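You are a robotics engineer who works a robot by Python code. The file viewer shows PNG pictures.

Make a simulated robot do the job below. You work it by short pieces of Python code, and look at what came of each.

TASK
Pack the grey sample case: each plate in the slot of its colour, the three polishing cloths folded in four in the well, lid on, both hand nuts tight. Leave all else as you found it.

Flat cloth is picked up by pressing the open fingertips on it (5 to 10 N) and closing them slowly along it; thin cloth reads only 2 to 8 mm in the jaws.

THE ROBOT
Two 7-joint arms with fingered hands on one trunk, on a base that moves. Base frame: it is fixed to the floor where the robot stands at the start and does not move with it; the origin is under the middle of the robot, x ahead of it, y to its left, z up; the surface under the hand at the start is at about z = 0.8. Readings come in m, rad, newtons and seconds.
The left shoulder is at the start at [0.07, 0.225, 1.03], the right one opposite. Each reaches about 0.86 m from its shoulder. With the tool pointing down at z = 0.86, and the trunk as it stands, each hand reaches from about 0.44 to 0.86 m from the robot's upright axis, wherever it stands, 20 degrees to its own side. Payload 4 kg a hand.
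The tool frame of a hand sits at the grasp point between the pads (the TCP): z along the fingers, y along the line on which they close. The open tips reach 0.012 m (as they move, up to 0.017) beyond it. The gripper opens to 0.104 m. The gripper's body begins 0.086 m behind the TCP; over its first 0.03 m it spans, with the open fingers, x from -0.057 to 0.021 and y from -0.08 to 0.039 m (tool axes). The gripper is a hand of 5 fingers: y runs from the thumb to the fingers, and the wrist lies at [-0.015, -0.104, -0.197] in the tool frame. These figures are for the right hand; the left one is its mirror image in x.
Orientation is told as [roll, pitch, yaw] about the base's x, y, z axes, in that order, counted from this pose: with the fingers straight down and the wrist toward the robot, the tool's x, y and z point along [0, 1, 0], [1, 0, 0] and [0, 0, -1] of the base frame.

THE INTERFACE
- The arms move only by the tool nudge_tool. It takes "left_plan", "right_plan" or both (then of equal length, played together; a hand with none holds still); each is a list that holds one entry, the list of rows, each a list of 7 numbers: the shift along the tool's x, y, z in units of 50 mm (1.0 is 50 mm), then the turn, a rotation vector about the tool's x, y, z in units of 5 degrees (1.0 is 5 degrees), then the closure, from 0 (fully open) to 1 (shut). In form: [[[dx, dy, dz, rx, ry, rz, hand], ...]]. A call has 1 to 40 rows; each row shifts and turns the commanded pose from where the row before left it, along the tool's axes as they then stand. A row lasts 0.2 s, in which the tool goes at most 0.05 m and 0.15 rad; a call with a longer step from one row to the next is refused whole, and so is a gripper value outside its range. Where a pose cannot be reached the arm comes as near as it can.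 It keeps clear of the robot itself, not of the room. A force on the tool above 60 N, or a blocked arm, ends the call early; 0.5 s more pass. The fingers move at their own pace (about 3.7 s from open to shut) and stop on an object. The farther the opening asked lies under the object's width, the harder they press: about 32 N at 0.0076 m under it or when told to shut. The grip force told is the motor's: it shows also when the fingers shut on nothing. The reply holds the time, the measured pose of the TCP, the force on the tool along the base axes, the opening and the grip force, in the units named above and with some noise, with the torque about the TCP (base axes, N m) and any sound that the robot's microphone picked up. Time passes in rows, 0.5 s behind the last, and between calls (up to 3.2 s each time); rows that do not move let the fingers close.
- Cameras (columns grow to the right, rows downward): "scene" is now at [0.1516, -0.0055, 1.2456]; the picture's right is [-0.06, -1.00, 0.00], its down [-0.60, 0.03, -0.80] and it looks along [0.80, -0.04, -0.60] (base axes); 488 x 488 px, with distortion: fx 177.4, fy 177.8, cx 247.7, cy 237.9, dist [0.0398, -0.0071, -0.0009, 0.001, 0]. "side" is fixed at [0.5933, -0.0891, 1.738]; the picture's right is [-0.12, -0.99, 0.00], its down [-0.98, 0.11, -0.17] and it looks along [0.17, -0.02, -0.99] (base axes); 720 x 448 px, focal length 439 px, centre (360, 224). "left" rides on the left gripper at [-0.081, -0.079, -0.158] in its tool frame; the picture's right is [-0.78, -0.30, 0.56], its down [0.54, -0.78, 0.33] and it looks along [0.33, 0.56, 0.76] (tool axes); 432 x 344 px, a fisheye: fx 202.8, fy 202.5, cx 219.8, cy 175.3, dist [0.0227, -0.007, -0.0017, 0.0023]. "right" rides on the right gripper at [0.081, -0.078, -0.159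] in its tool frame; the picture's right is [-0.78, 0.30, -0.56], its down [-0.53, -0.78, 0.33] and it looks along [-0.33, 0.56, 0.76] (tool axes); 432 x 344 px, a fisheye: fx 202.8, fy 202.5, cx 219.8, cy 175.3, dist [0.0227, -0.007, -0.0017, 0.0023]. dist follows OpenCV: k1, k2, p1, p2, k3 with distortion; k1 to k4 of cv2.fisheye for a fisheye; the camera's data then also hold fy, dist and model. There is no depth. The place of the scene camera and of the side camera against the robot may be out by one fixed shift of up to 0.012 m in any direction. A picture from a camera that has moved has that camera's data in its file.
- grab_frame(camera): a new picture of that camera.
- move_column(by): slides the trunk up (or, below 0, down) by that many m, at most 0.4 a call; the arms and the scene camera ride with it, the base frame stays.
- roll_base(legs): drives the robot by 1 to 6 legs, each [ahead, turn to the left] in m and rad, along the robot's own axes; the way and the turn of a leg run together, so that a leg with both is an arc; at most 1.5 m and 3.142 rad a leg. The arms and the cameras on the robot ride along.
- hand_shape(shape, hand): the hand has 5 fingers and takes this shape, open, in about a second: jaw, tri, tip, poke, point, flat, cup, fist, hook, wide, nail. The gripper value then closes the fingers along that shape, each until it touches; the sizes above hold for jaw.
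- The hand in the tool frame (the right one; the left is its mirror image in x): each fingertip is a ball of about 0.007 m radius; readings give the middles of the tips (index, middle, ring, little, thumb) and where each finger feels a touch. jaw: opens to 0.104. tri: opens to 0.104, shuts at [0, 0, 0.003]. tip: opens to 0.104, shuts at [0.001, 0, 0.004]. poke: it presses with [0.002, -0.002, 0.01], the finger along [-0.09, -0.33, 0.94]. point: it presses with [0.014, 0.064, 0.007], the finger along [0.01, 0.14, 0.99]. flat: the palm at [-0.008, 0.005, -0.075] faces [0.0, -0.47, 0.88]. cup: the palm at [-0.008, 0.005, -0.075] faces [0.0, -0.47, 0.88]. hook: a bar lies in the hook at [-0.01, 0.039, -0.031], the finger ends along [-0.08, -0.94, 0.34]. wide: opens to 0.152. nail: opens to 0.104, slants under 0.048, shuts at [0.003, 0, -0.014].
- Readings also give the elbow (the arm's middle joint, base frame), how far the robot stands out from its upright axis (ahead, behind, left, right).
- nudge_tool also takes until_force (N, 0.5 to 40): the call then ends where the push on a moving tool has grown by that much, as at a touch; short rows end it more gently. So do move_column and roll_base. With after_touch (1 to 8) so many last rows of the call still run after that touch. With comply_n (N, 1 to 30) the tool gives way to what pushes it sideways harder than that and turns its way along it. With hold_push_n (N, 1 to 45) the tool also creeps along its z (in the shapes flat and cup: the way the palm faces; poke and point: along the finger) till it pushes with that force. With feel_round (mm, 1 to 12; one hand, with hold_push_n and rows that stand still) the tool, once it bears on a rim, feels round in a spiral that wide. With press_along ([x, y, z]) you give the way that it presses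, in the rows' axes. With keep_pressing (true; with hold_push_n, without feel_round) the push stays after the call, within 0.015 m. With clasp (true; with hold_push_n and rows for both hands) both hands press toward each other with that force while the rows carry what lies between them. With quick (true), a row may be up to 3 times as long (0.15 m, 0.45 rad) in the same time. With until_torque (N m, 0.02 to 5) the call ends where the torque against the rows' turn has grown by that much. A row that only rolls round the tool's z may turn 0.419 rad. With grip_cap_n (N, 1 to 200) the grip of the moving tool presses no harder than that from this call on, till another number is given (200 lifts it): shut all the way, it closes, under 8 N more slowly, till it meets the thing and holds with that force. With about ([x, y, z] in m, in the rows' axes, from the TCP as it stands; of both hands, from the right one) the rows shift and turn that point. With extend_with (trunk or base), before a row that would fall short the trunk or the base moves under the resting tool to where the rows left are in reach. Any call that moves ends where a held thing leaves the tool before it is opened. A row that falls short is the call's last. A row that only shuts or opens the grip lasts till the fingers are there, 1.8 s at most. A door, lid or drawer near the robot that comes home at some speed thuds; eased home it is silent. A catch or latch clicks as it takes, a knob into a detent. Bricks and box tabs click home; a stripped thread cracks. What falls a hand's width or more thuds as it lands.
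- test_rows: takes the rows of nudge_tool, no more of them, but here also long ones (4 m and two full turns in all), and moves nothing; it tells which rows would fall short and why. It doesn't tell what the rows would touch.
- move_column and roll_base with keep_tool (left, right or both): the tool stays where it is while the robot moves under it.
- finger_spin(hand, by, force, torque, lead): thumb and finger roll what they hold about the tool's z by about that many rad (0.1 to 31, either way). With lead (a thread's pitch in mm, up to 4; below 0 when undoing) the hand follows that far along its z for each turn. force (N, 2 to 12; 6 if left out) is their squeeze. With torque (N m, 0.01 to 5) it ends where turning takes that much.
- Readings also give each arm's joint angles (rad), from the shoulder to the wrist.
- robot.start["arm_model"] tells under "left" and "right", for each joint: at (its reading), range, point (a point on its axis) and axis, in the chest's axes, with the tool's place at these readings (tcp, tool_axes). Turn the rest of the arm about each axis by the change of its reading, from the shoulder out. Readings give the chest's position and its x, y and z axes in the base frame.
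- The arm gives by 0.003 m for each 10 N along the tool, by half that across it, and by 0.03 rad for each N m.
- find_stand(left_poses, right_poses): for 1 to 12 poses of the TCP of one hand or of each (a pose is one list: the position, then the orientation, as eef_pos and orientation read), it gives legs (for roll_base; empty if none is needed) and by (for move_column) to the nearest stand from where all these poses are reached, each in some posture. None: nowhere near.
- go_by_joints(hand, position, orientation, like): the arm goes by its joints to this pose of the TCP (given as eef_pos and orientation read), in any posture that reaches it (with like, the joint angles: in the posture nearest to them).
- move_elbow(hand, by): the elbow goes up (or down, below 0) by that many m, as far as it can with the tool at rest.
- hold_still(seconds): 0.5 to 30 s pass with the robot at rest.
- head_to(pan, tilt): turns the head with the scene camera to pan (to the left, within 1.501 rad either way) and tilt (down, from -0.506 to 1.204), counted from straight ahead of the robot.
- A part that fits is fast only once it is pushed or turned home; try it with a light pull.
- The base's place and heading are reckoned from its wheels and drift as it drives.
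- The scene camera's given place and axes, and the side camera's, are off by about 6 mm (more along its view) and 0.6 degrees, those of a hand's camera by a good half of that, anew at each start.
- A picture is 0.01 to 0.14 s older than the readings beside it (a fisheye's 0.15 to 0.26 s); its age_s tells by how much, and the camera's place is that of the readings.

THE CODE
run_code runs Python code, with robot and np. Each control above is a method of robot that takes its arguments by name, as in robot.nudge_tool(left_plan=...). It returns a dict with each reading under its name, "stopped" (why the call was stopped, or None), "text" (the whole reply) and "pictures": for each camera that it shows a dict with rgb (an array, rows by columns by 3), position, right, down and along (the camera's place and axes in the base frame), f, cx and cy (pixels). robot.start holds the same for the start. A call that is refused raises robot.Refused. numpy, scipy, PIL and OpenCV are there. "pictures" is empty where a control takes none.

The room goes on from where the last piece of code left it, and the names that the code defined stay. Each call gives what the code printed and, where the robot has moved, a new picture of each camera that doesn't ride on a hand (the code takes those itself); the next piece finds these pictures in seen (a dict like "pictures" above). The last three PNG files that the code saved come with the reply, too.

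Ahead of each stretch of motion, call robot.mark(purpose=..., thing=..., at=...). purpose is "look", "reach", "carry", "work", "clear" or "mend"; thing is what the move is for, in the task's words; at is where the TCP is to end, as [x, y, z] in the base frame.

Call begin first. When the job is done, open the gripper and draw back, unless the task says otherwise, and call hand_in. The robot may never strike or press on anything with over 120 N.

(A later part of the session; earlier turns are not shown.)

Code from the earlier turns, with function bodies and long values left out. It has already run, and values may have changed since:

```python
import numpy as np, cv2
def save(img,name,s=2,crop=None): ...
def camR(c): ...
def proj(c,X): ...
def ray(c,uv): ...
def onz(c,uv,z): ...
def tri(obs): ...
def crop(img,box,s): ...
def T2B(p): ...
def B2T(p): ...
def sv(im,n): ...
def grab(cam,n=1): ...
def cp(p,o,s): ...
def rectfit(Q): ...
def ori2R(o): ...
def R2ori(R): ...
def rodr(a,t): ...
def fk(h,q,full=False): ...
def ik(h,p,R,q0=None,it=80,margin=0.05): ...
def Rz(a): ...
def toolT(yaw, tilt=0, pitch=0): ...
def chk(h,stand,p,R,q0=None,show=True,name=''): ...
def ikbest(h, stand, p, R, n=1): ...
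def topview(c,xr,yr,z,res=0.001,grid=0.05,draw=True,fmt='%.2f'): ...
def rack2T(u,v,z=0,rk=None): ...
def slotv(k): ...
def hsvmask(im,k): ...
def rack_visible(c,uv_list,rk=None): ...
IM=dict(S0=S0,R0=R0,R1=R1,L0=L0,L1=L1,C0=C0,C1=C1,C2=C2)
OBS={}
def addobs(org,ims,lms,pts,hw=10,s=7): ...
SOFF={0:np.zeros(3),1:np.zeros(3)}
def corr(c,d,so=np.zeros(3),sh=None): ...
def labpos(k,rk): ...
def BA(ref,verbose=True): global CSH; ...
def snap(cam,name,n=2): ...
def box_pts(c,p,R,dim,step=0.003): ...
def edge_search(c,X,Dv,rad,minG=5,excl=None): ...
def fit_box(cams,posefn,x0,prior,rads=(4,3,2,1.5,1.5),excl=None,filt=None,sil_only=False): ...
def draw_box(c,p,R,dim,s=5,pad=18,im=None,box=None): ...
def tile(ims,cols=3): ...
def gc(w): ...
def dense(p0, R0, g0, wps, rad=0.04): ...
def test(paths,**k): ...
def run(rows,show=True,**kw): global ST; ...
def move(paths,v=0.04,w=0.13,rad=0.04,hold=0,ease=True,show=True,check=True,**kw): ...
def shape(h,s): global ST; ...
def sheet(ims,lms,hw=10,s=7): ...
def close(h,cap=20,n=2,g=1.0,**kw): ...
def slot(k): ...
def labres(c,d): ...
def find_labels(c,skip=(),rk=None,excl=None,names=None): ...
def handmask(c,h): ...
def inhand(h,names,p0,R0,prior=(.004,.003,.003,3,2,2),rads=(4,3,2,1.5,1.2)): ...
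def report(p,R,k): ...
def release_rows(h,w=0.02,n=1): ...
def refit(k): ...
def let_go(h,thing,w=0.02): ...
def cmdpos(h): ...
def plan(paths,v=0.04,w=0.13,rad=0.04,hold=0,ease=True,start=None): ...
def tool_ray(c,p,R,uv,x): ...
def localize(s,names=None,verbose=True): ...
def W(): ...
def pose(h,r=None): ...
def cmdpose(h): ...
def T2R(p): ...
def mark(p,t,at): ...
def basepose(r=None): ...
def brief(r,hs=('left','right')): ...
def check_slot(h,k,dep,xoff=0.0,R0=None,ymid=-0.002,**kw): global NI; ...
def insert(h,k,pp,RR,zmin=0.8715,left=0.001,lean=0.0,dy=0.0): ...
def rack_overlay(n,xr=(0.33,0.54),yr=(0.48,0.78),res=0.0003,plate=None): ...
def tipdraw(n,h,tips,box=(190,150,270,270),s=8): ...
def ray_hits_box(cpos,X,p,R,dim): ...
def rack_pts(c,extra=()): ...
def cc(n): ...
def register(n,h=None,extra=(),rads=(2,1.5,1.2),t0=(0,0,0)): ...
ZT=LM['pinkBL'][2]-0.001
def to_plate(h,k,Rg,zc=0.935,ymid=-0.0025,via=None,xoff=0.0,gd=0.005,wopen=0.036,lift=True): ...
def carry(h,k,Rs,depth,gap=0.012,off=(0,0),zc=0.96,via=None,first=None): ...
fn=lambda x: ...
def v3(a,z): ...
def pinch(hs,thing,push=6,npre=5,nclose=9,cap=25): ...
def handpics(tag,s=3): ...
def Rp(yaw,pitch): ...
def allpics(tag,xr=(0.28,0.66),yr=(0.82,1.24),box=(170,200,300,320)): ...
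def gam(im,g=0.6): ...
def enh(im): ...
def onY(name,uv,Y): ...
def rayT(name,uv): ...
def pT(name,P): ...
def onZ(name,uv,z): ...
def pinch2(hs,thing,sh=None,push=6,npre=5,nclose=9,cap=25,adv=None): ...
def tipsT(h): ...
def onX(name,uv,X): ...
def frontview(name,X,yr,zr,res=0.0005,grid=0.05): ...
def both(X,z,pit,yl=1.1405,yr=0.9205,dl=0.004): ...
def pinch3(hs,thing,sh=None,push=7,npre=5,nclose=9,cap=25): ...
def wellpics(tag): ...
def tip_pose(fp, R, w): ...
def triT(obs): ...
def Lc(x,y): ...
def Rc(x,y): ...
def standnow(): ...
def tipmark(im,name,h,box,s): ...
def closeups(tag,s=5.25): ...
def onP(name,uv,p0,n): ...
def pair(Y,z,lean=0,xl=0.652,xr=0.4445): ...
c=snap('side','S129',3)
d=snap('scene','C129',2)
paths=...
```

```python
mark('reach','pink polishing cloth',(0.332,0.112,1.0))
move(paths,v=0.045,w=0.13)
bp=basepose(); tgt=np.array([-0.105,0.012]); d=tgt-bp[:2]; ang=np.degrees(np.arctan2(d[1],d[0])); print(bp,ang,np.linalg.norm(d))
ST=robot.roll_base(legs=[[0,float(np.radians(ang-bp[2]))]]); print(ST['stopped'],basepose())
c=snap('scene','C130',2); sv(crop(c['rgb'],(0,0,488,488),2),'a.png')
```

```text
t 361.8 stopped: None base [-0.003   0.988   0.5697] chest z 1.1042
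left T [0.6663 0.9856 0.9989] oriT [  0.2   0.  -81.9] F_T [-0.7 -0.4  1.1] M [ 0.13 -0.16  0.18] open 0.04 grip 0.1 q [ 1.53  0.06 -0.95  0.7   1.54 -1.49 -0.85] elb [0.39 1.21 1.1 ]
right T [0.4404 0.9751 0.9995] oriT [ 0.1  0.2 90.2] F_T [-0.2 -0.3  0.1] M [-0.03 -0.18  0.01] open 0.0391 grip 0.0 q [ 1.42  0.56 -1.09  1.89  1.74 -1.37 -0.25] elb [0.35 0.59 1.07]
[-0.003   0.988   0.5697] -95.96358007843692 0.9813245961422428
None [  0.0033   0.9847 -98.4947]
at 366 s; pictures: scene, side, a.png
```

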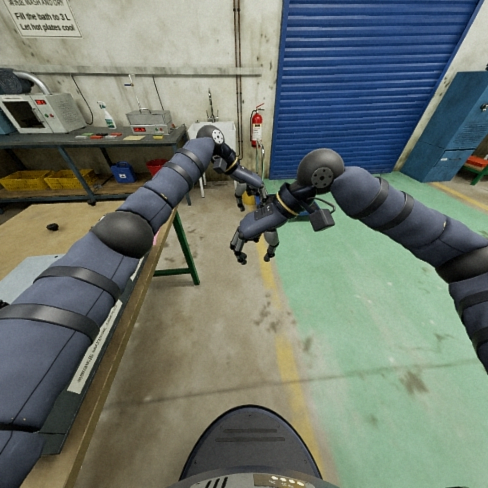

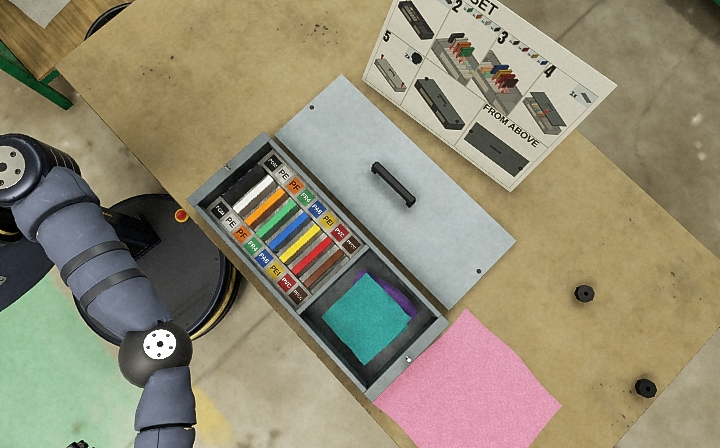

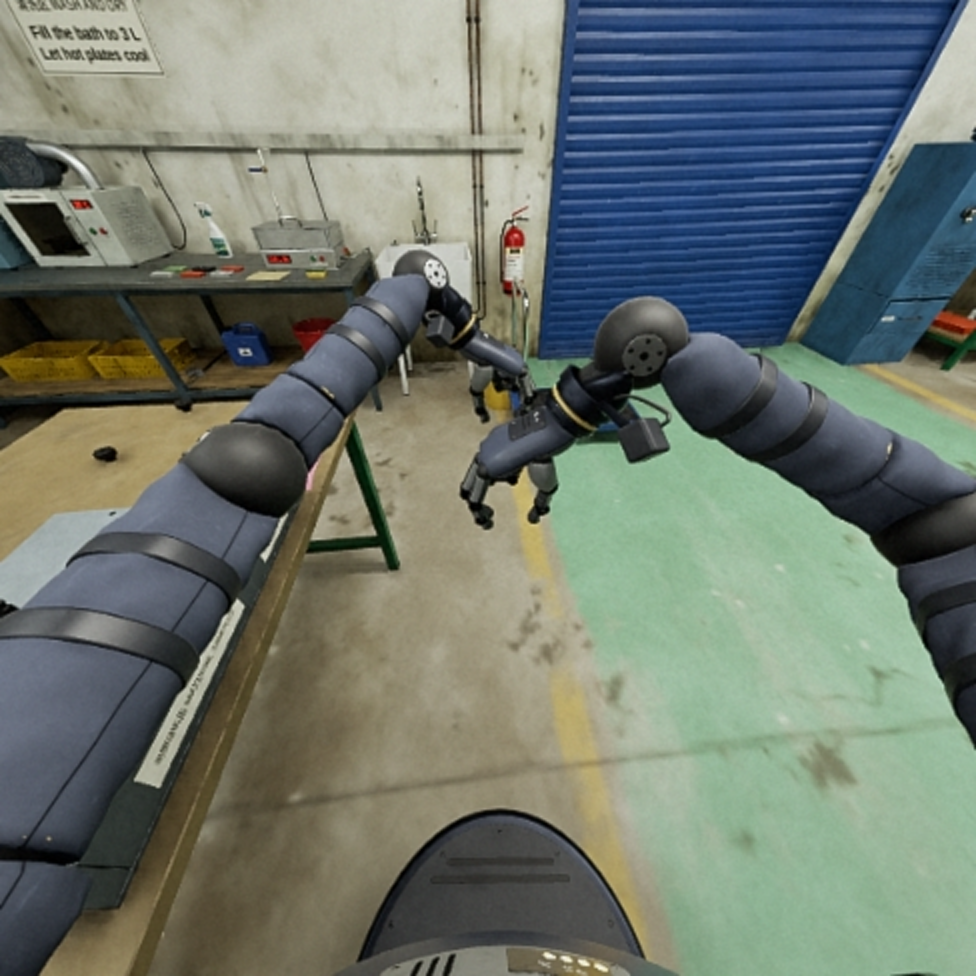

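```python
for uv in [(300,221),(250,208),(197,284),(300,180)]:
    print(uv,onZ('C130',uv,0.0))
sv(crop(IM['C130']['rgb'] if isinstance(IM['C130'],dict) else cc('C130')['rgb'],(200,140,360,280),6),'a.png')
```

```text
(300, 221) [-0.9238 -0.8589  0.    ]
(250, 208) [-0.3548 -1.2588  0.    ]
(197, 284) [ 0.2944 -0.1176  0.    ]
(300, 180) [-1.3609 -2.0127  0.    ]
at 366 s; pictures: a.png
```

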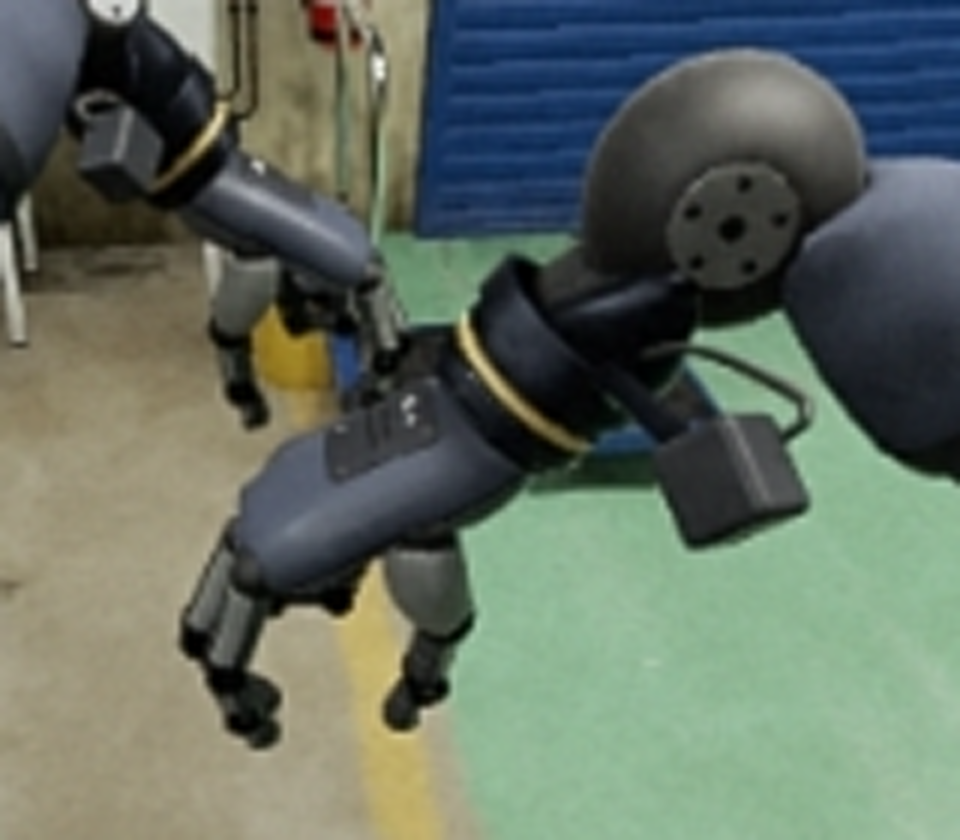

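```python
bp=basepose(); d=tgt-bp[:2]; ang=np.degrees(np.arctan2(d[1],d[0])); t1=2*(ang-bp[2]); t2=(0-(bp[2]+t1))/1.02
print(ang,t1,t2,np.linalg.norm(d))
mark('reach','pink polishing cloth',(0.332,0.112,1.0))
ST=robot.roll_base(legs=[[float(np.linalg.norm(d)),float(np.radians(t1))],[0,float(np.radians(t2))]]); print(ST['stopped'],basepose())
CUR=6; SOFF[6]=SOFF[5].copy()
for cam,n in (('scene','C131'),('left','L131'),('right','R131'),('side','S131')): snap(cam,n,3)
sv(np.hstack([crop(cc(n)['rgb'],(0,0,432,344),2) for n in ('L131','R131')]),'a.png')
sv(crop(cc('C131')['rgb'],(0,0,488,488),2),'b.png')
ims=['C131','L131','R131']; lms=['holeR','lidBR','studR','cFR','cBR','pinkBL','pinkBR','pinkFL','pinkFR','nut1','nut2','cardBR']
img,org=sheet(ims,lms,15,5); sv(img,'c.png')
```

```text
-96.35123651224133 4.286951657321424 92.36054968978492 0.9787316540590183
None [-0.1072  0.0316 -1.5503]
at 376 s; pictures: scene, side, a.png, b.png, c.png
```

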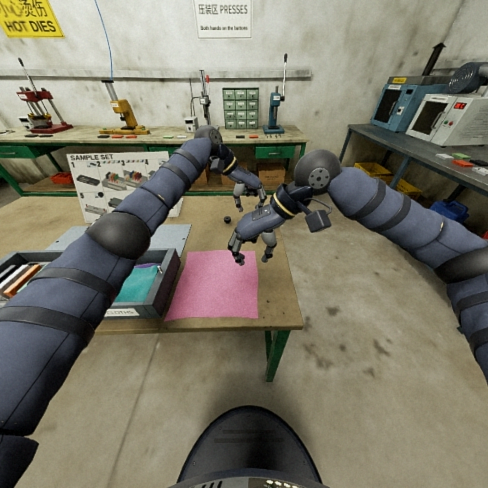

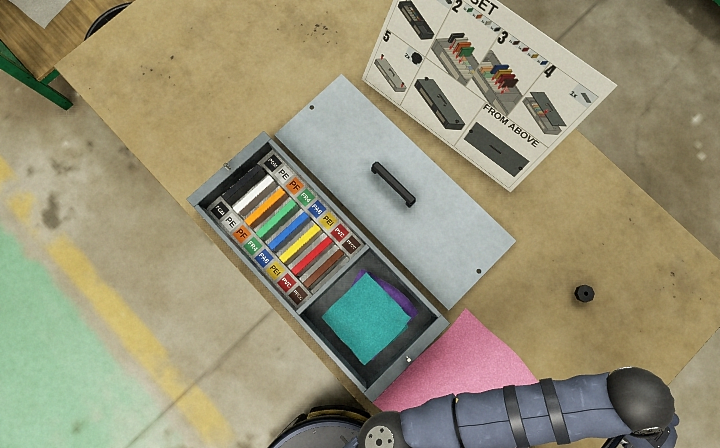

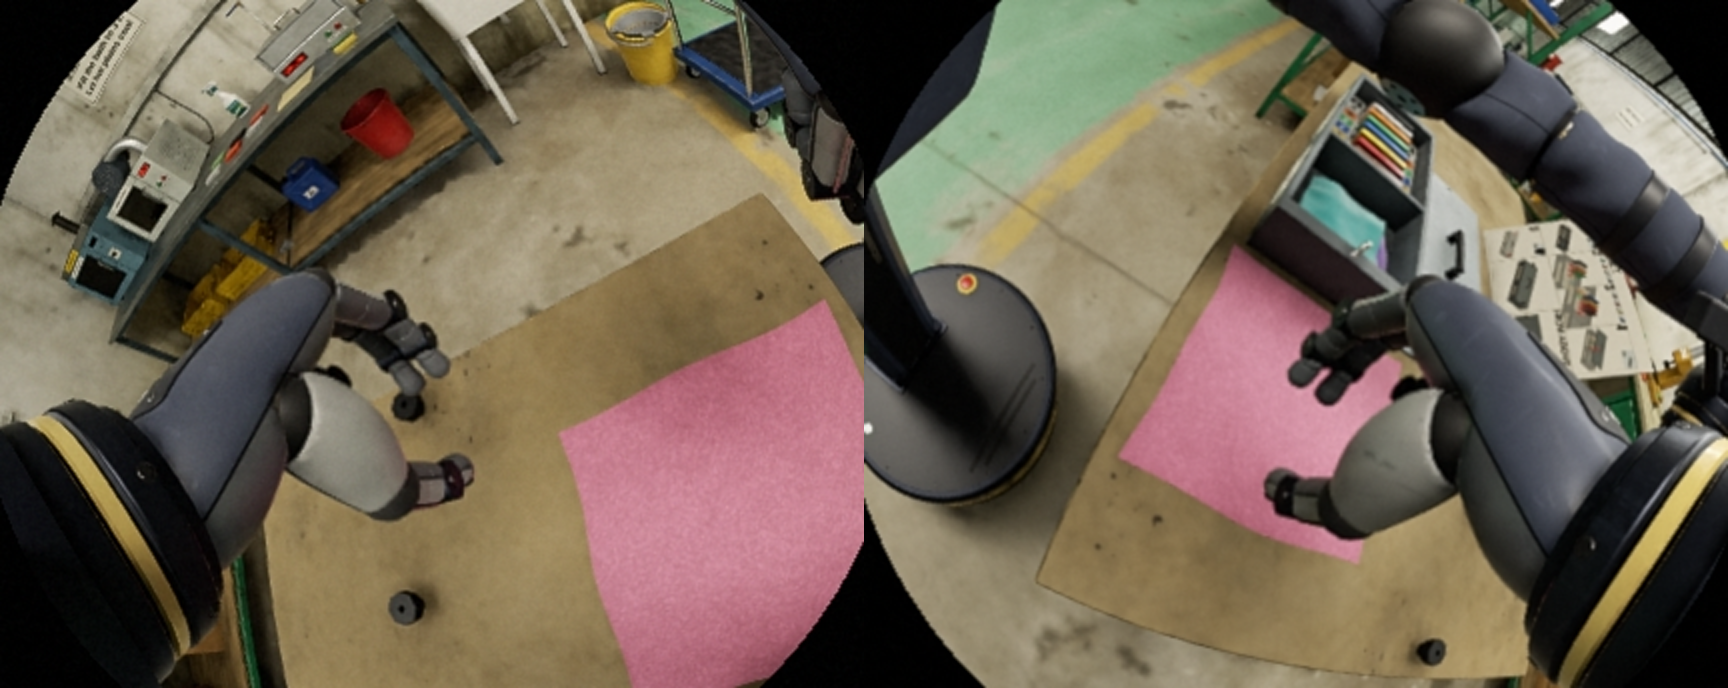

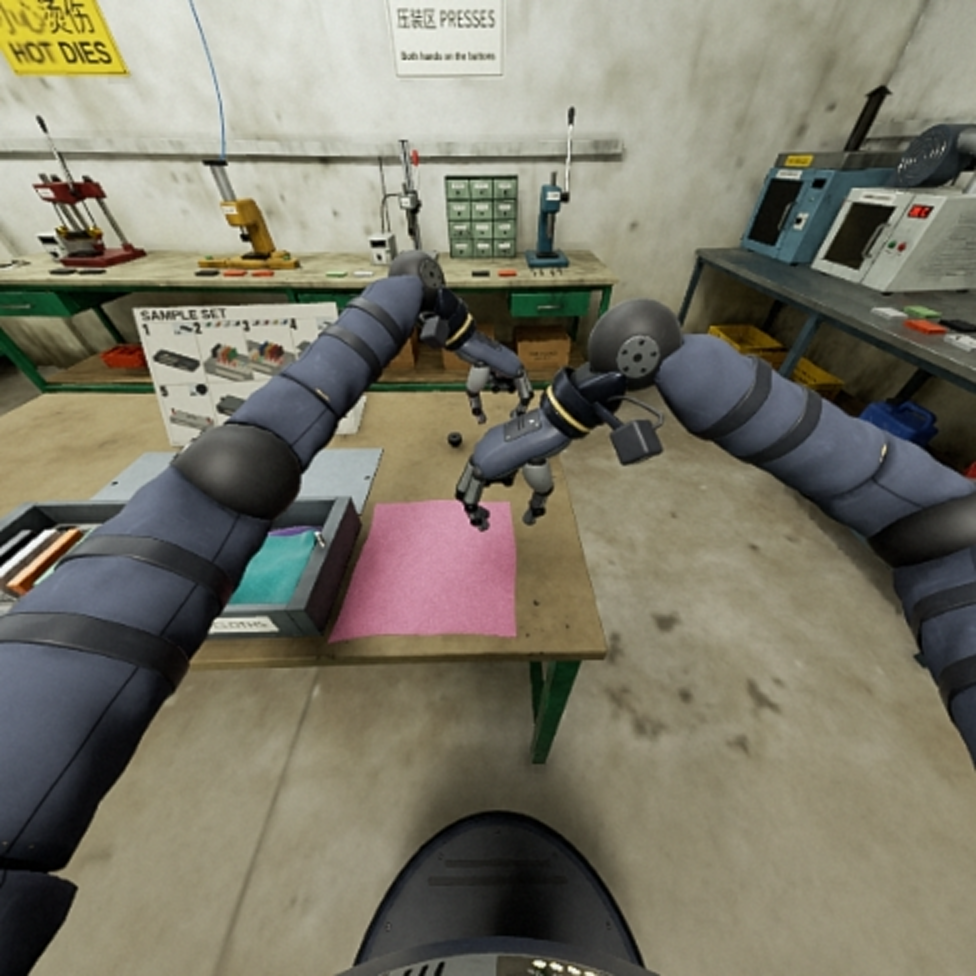

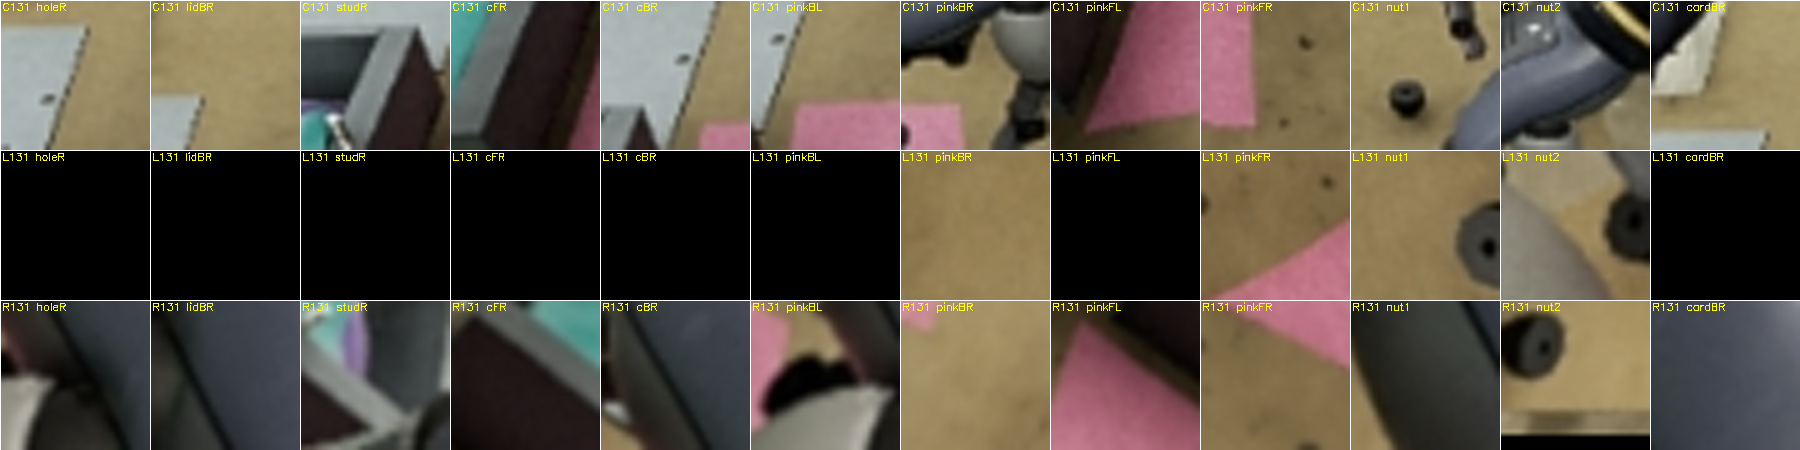

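```python
addobs(org,ims,lms,[(48,99),(203,97),(683,59),(798,104),(960,105),(1087,131),(1256,126),(1407,93),(1702,92),(1488,246),(1633,220),(1083,322),(1544,347)],15,5)
del OBS['C131']['cBR']
localize(6); print(basepose())
img,org=sheet(ims,lms,10,7); sv(img,'c.png')
```

```text
soff [ 0.0245 -0.0329 -0.0022] rms px 0.39 12
[-0.0764  0.0193 -1.6405]
at 376 s; pictures: c.png
```

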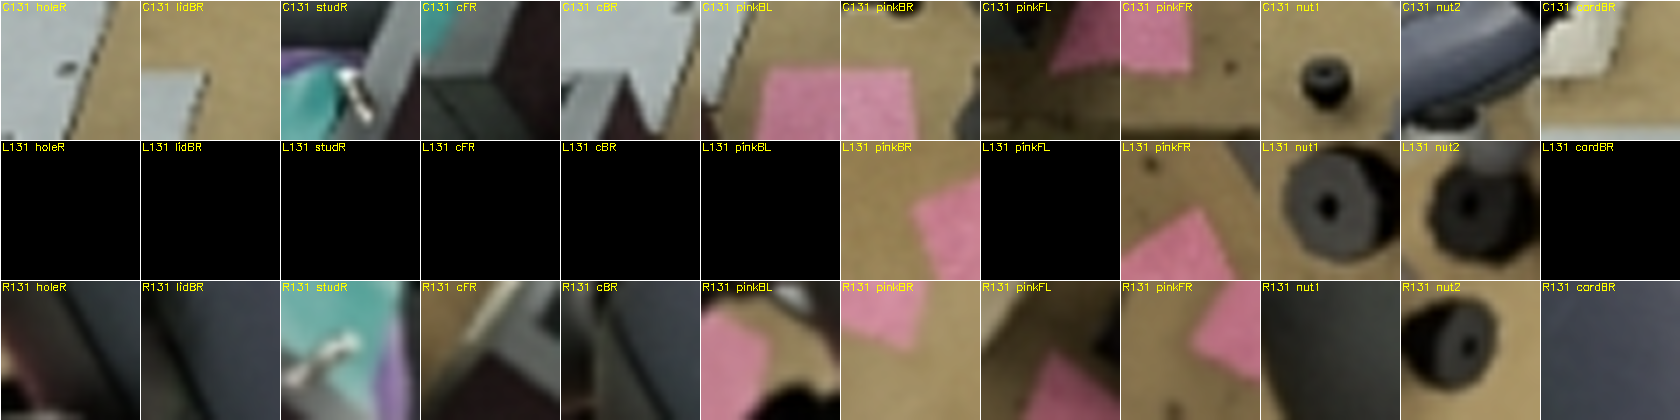

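```python
addobs(org,ims,lms,[(346,73),(497,77),(627,73),(913,207),(1199,207),(349,346),(911,350),(1191,346),(1052,353)],10,7)
localize(6); print(basepose(),standnow())
sv(tile([topview(cc(n),(0.26,0.66),(-0.1,0.3),ZT+0.003,0.4/620,0.05) for n in ('C131','L131','R131')],3),'a.png')
stand=standnow()
out=[]
for Y,z,lean in [(0.108,0.813,0),(0.108,0.965,0),(-0.04,0.93,0),(0.06,0.893,-10),(0.15,0.826,-20),(0.2,0.93,0),(0.1,0.893,10),(0.005,0.826,20),(-0.01,0.826,13),(-0.01,0.90,10)]:
    l,r=pair(Y,z,lean,0.562,0.336)
    out.append((round(ikbest('left',stand,np.array(l[0]),l[1])[1],2),round(ikbest('right',stand,np.array(r[0]),r[1])[1],2)))
print(stand,out)
print([round(ikbest('left',stand,np.array(p),toolT(*o))[1],2) for p,o in [((0.445,0.07,0.813),(0,0,0)),((0.445,0.07,1.05),(0,0,0)),((0.585,0.374,1.0),(0,0,0)),((0.585,0.374,0.945),(0,0,0)),((0.455,0.374,0.897),(0,0,-8)),((0.382,0.374,0.88),(0,0,-8)),((0.382,0.374,0.88),(0,0,0))]])
```

```text
soff [ 0.0249 -0.0336 -0.0022] rms px 0.4 20
[-0.0757  0.0192 -1.6428] (np.float64(-0.07800784304391277), np.float64(0.01787391941230507), np.float64(-1.6428382545983327), np.float64(1.1042))
(np.float64(-0.07800784304391277), np.float64(0.01787391941230507), np.float64(-1.6428382545983327), np.float64(1.1042)) [(0.45, 0.45), (0.45, 0.45), (0.45, 0.45), (0.45, 0.45), (0.45, 0.35), (0.45, 0.45), (0.45, 0.45), (0.45, 0.45), (0.45, 0.45), (0.45, 0.45)]
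[0.45, 0.45, 0.45, 0.45, 0.35, 0.15, 0.25]
at 376 s; pictures: a.png
```

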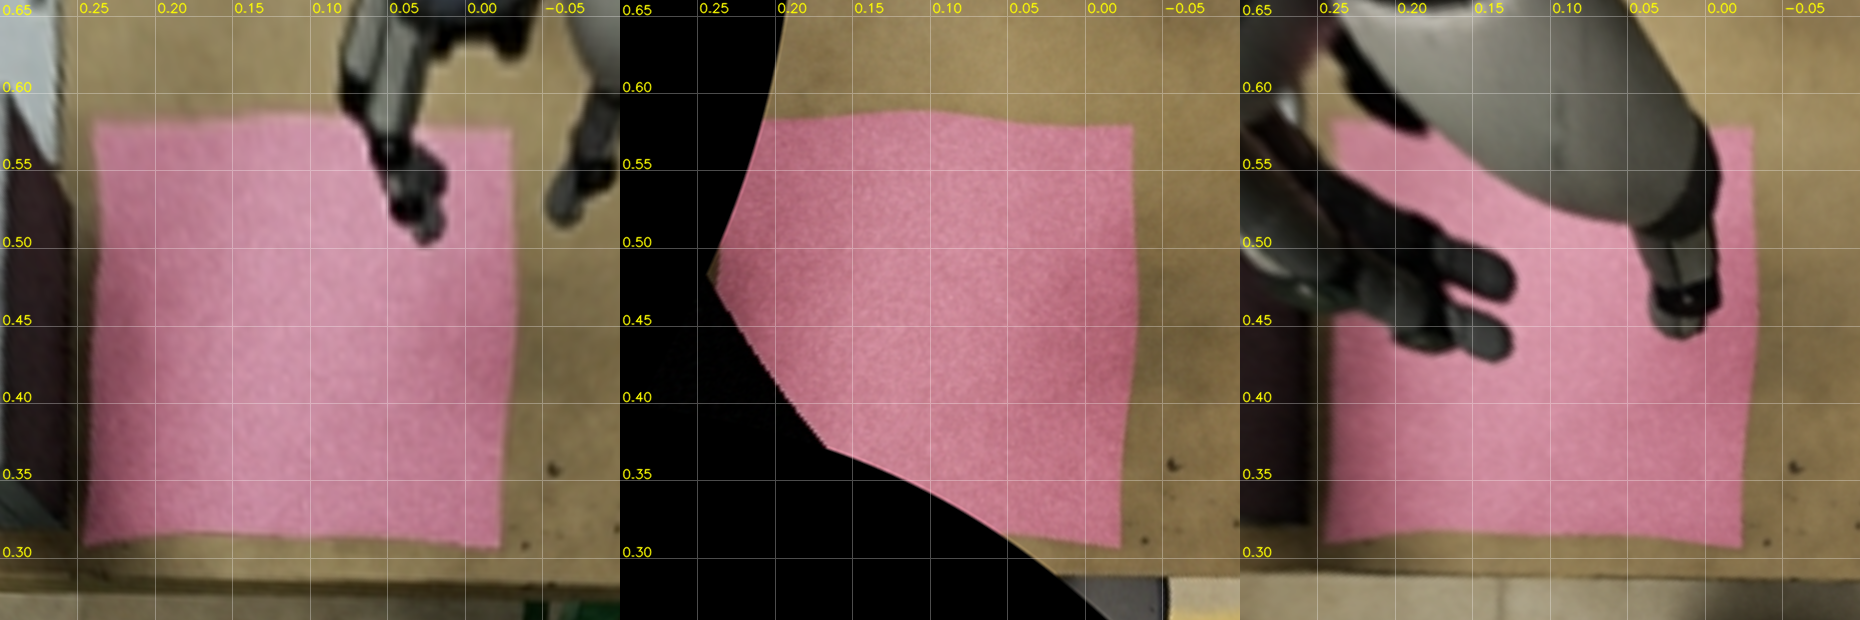

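```python
def pp(Y,z,lean=0,xl=0.566,xr=0.338,dy=-0.003,g=None): return ((xl,Y+dy,z),toolT(-83,0,lean),g),((xr,Y-dy,z),toolT(90,0,-lean),g)
def two(seq): 
    q=[pp(*s) if not isinstance(s,dict) else pp(**s) for s in seq]; return {'left':[a[0] for a in q],'right':[a[1] for a in q]}
mark('reach','pink polishing cloth',(0.338,0.111,0.821))
move(two([(0.10,0.89),(0.108,0.85),(0.108,0.821)]),v=0.035)
allpics('132',(0.26,0.66),(-0.1,0.3))
for h in ('left','right'): print(h,tipsT(h)[[0,1,4]].tolist())
```

```text
t 377.7 stopped: None base [-0.0757  0.0192 -1.6428] chest z 1.1035
left T [0.5661 0.1051 0.8204] oriT [ -0.2   0.1 -83.1] F_T [-1.4  0.7  1.5] M [ 0.01 -0.33  0.35] open 0.04 grip 0.0 q [ 1.14  0.38 -0.95  1.02  1.52 -1.34 -0.98] elb [0.25 0.34 0.98]
right T [0.3381 0.1113 0.8204] oriT [ 0.1 -0.2 90. ] F_T [2.3 0.1 1.4] M [ 0.04 -0.06  0.38] open 0.0391 grip 0.1 q [ 1.16  0.3  -1.38  1.78  1.33 -1.08 -0.2 ] elb [ 0.24 -0.29  0.98]
left [[0.56, 0.0776, 0.8161], [0.5771, 0.0795, 0.8162], [0.5627, 0.1329, 0.8173]]
right [[0.3289, 0.1386, 0.8167], [0.3475, 0.1378, 0.8167], [0.3384, 0.0846, 0.8172]]
at 378 s; pictures: scene, side, a.png, b.png
```

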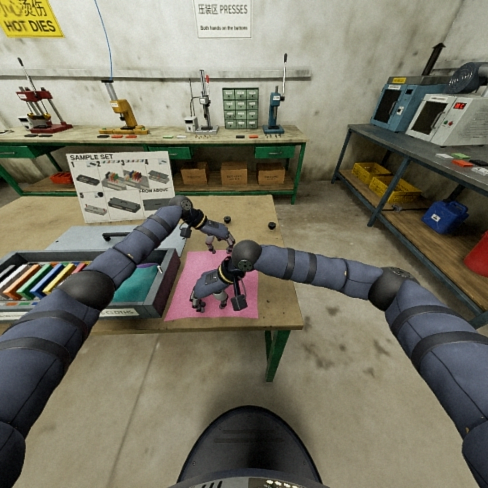

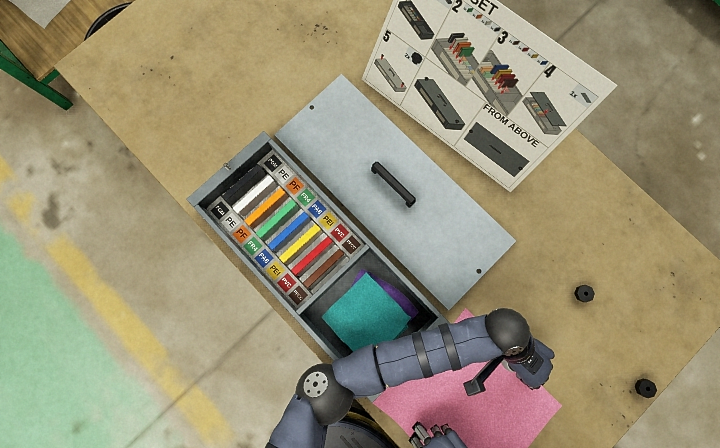

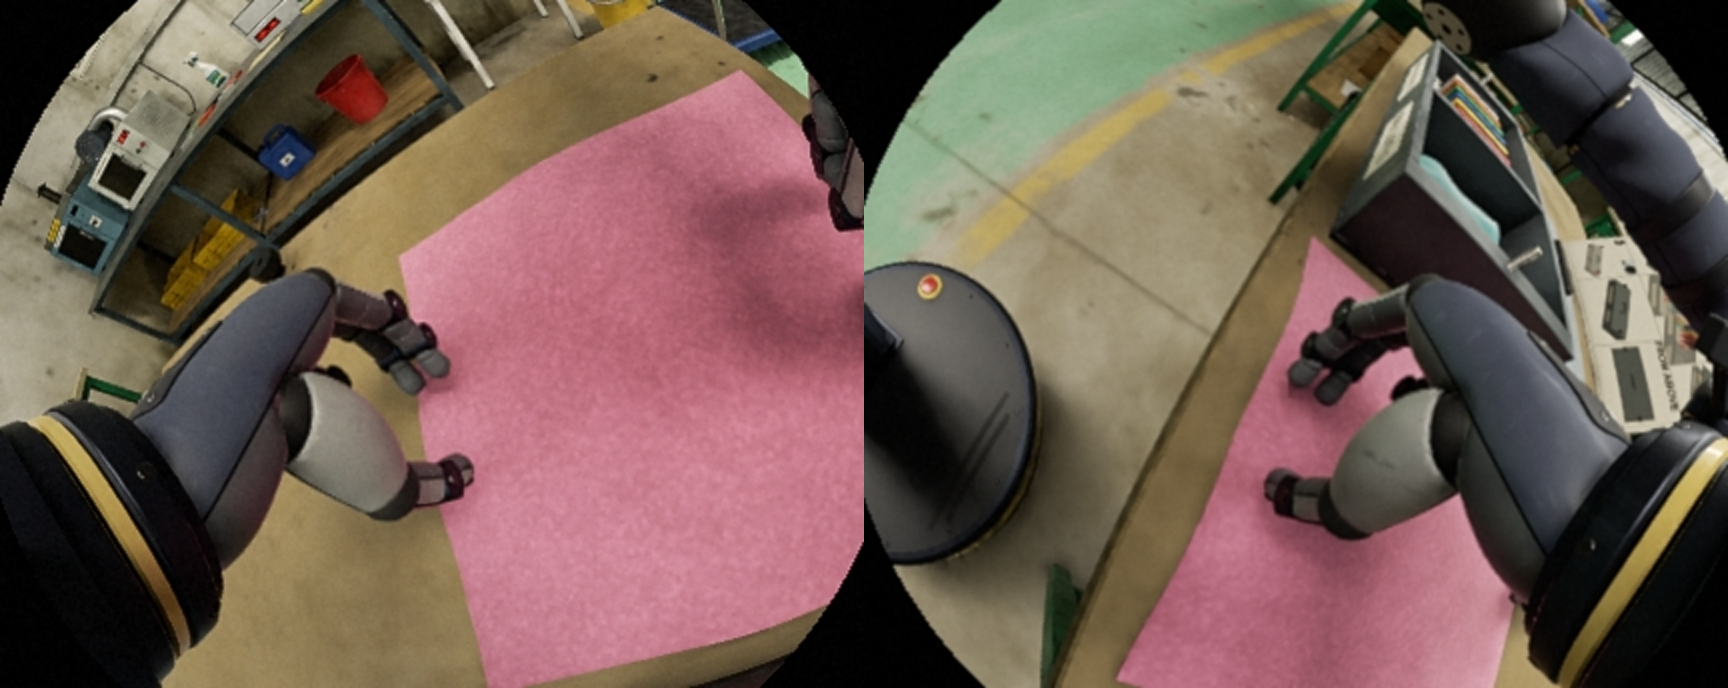

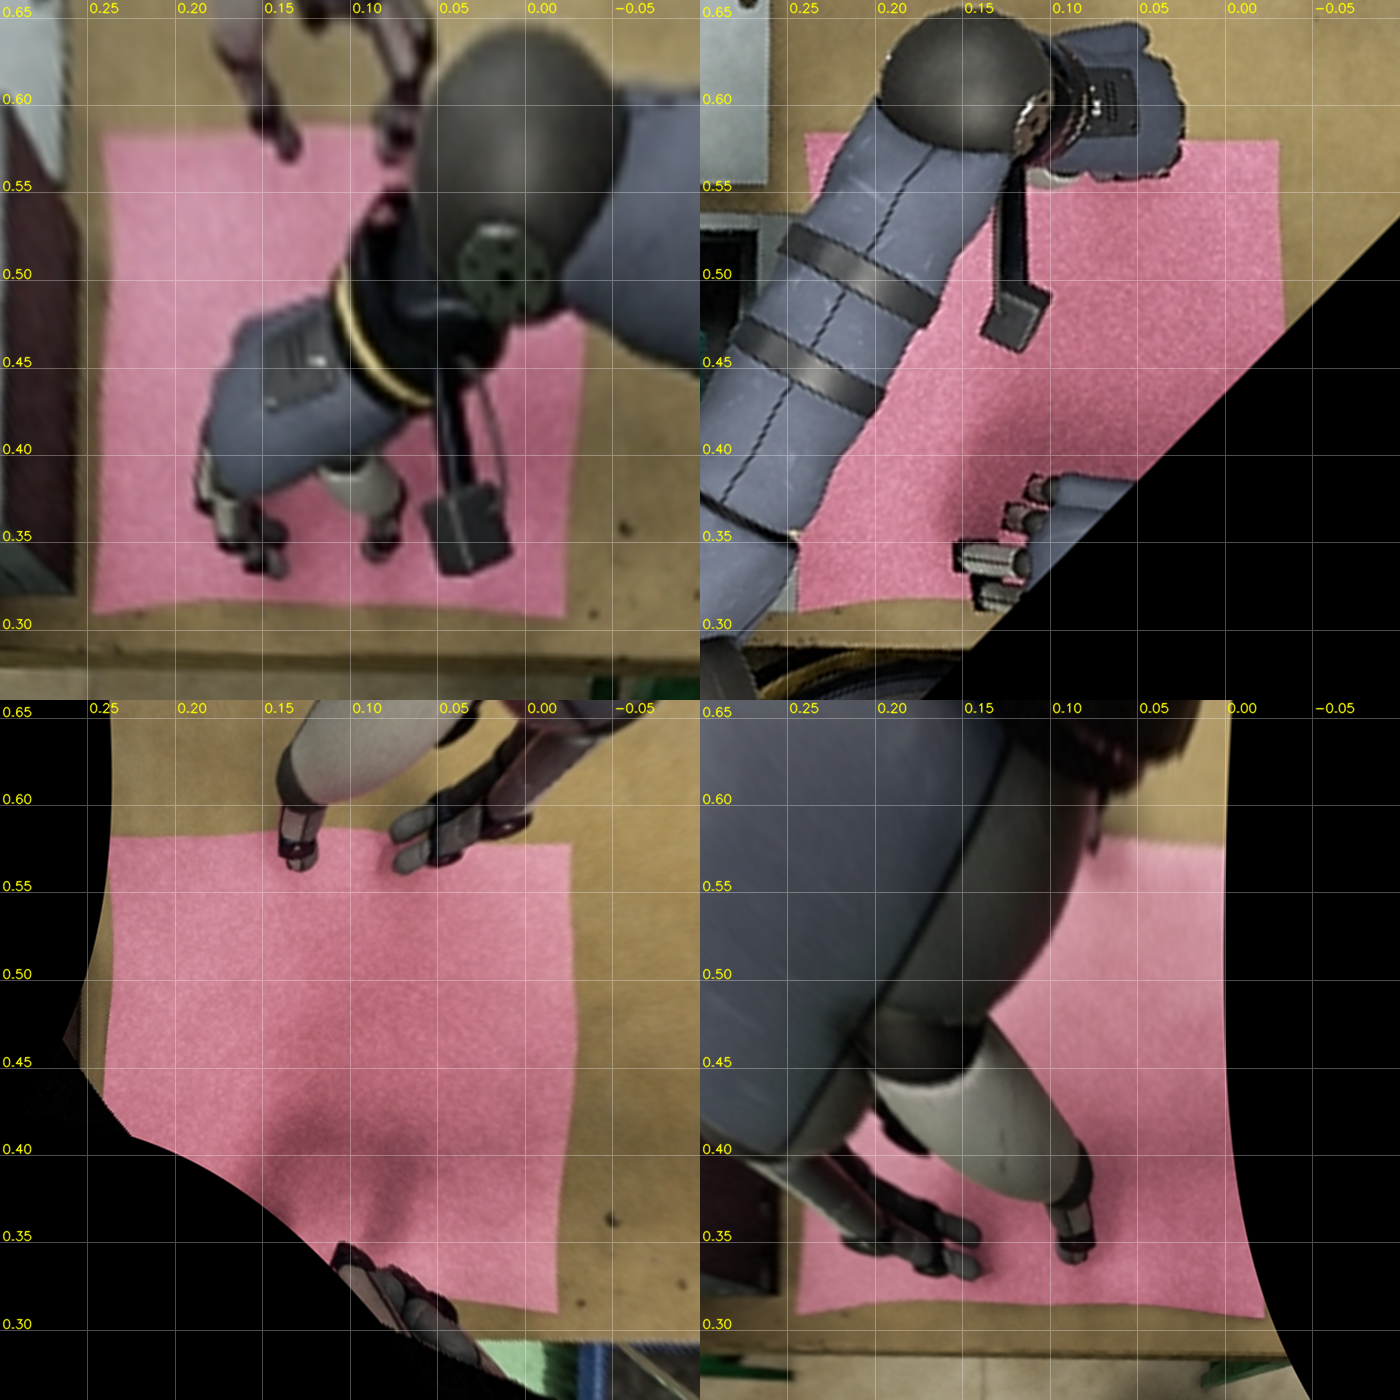

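```python
pinch3(('left','right'),'pink polishing cloth',sh={'left':(-0.004,0.0005,-0.004),'right':(0,0.001,-0.004)},push=8,npre=6,nclose=8)
allpics('133',(0.26,0.66),(-0.1,0.3))
```

```text
t 382.7 stopped: None base [-0.0757  0.0192 -1.6428] chest z 1.1034
left T [0.561  0.1044 0.8134] oriT [  0.   0. -83.] F_T [-2.  1.  8.] M [ 0.02 -0.14  0.07] open 0.0 grip 25.2 q [ 1.12  0.39 -0.95  1.04  1.52 -1.33 -0.98] elb [0.24 0.35 0.98]
right T [0.3378 0.1136 0.8141] oriT [-0.3 -0.4 89.9] F_T [3.7 0.8 7.5] M [ 0.09 -0.01  0.11] open 0.0 grip 24.6 q [ 1.15  0.29 -1.38  1.77  1.31 -1.06 -0.2 ] elb [ 0.24 -0.29  0.98]
  > left_mean force: [-0.53, 0.92, 6.91]
  > right_mean force: [3.11, -1.97, 7.19]
left [[0.5524, 0.1004, 0.8096], [0.5702, 0.1031, 0.811], [0.5594, 0.1151, 0.8101]]
right [[0.3295, 0.1102, 0.8123], [0.3467, 0.1172, 0.8099], [0.3396, 0.1042, 0.8113]]
at 383 s; pictures: scene, side, a.png, b.png
```

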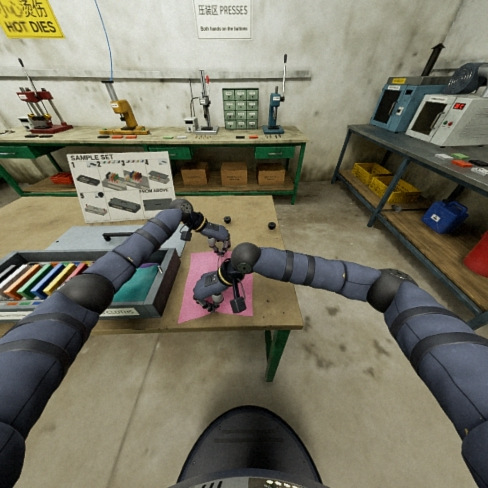

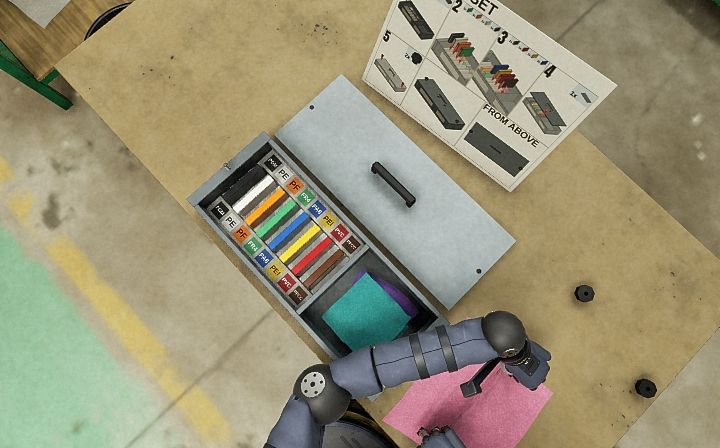

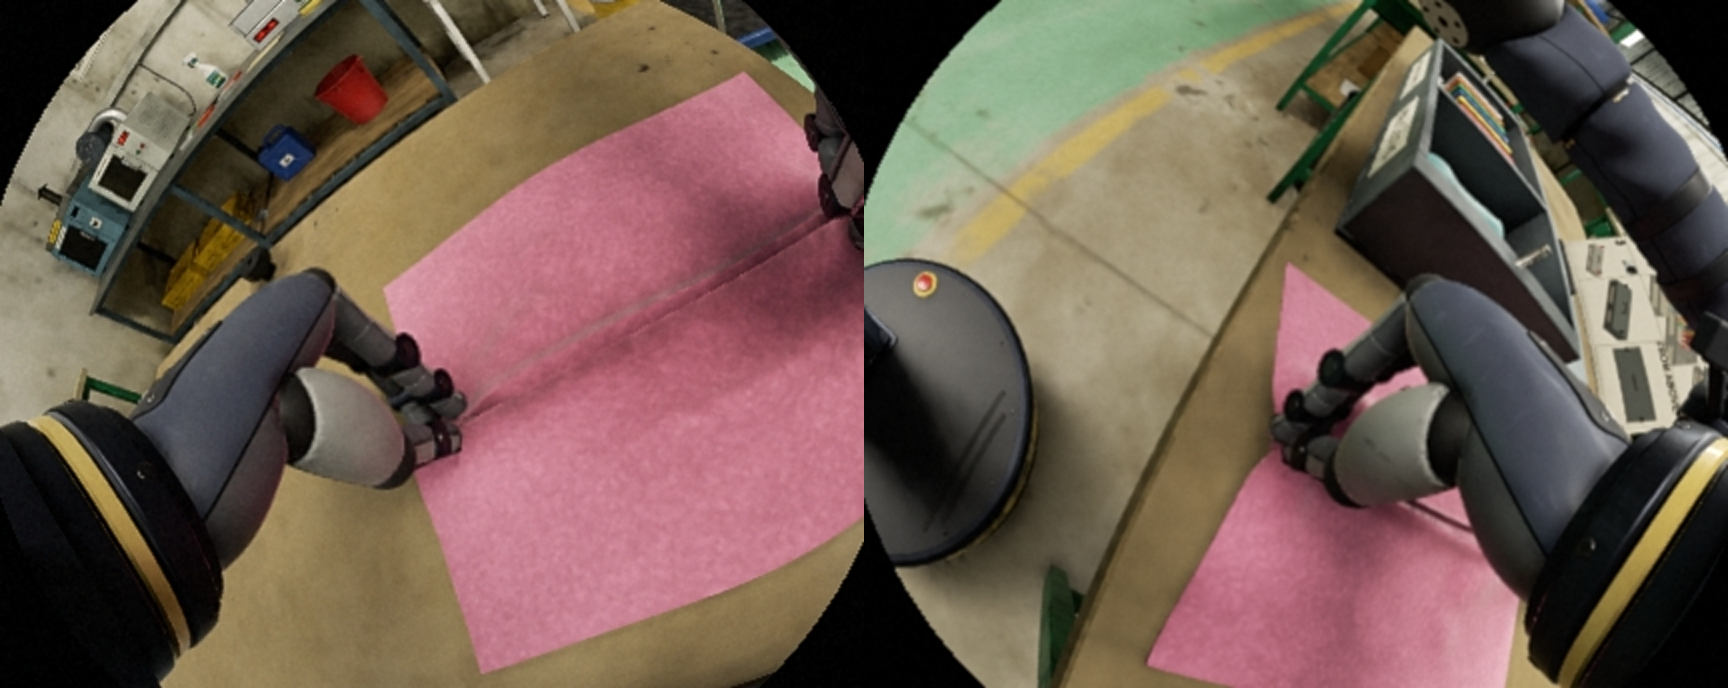

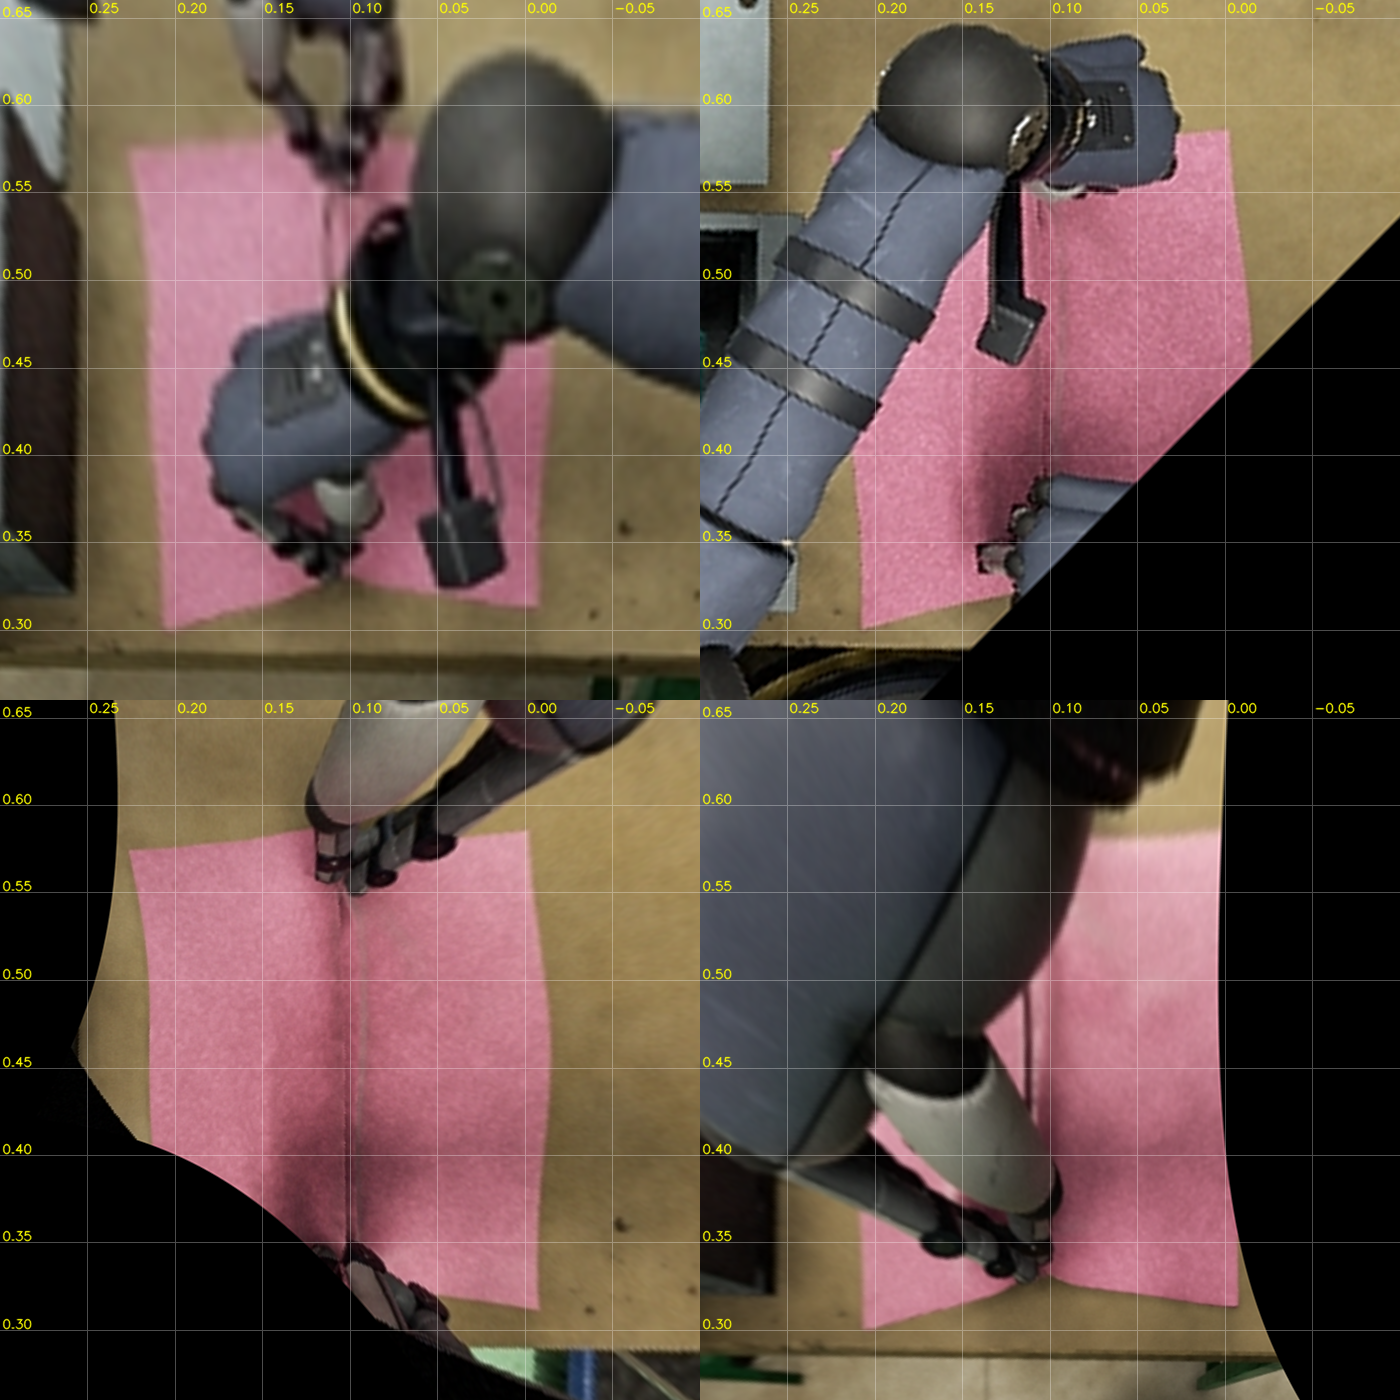

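```python
XL,XR=0.561,0.338
def pp(Y,z,lean=0,xl=None,xr=None,dy=-0.004,g=None): return ((xl or XL,Y+dy,z),toolT(-83,0,lean),g),((xr or XR,Y-dy,z),toolT(90,0,-lean),g)
mark('work','pink polishing cloth',(XR,0.113,0.965))
move(two([(0.109,0.85),(0.109,0.965)]),v=0.016)
allpics('134',(0.26,0.66),(-0.1,0.3))
sv(crop(cc('C134')['rgb'],(150,170,300,330),6),'c.png')
```

```text
t 385.5 stopped: None base [-0.0757  0.0192 -1.6428] chest z 1.1036
left T [0.5611 0.1047 0.9656] oriT [ -0.1   0.  -82.9] F_T [-0.8 -0.   1.7] M [ 0.06 -0.16  0.13] open 0.0 grip 24.7 q [ 1.36  0.39 -0.9   1.08  1.58 -1.54 -0.81] elb [0.26 0.35 1.05]
right T [0.3386 0.1125 0.9657] oriT [-0.1 -0.1 89.9] F_T [ 2.3  1.8 -3.3] M [-0.12  0.18  0.21] open 0.0 grip 24.9 q [ 1.4   0.25 -1.2   1.8   1.54 -1.28 -0.09] elb [ 0.26 -0.28  1.06]
at 386 s; pictures: scene, side, a.png, b.png, c.png
```

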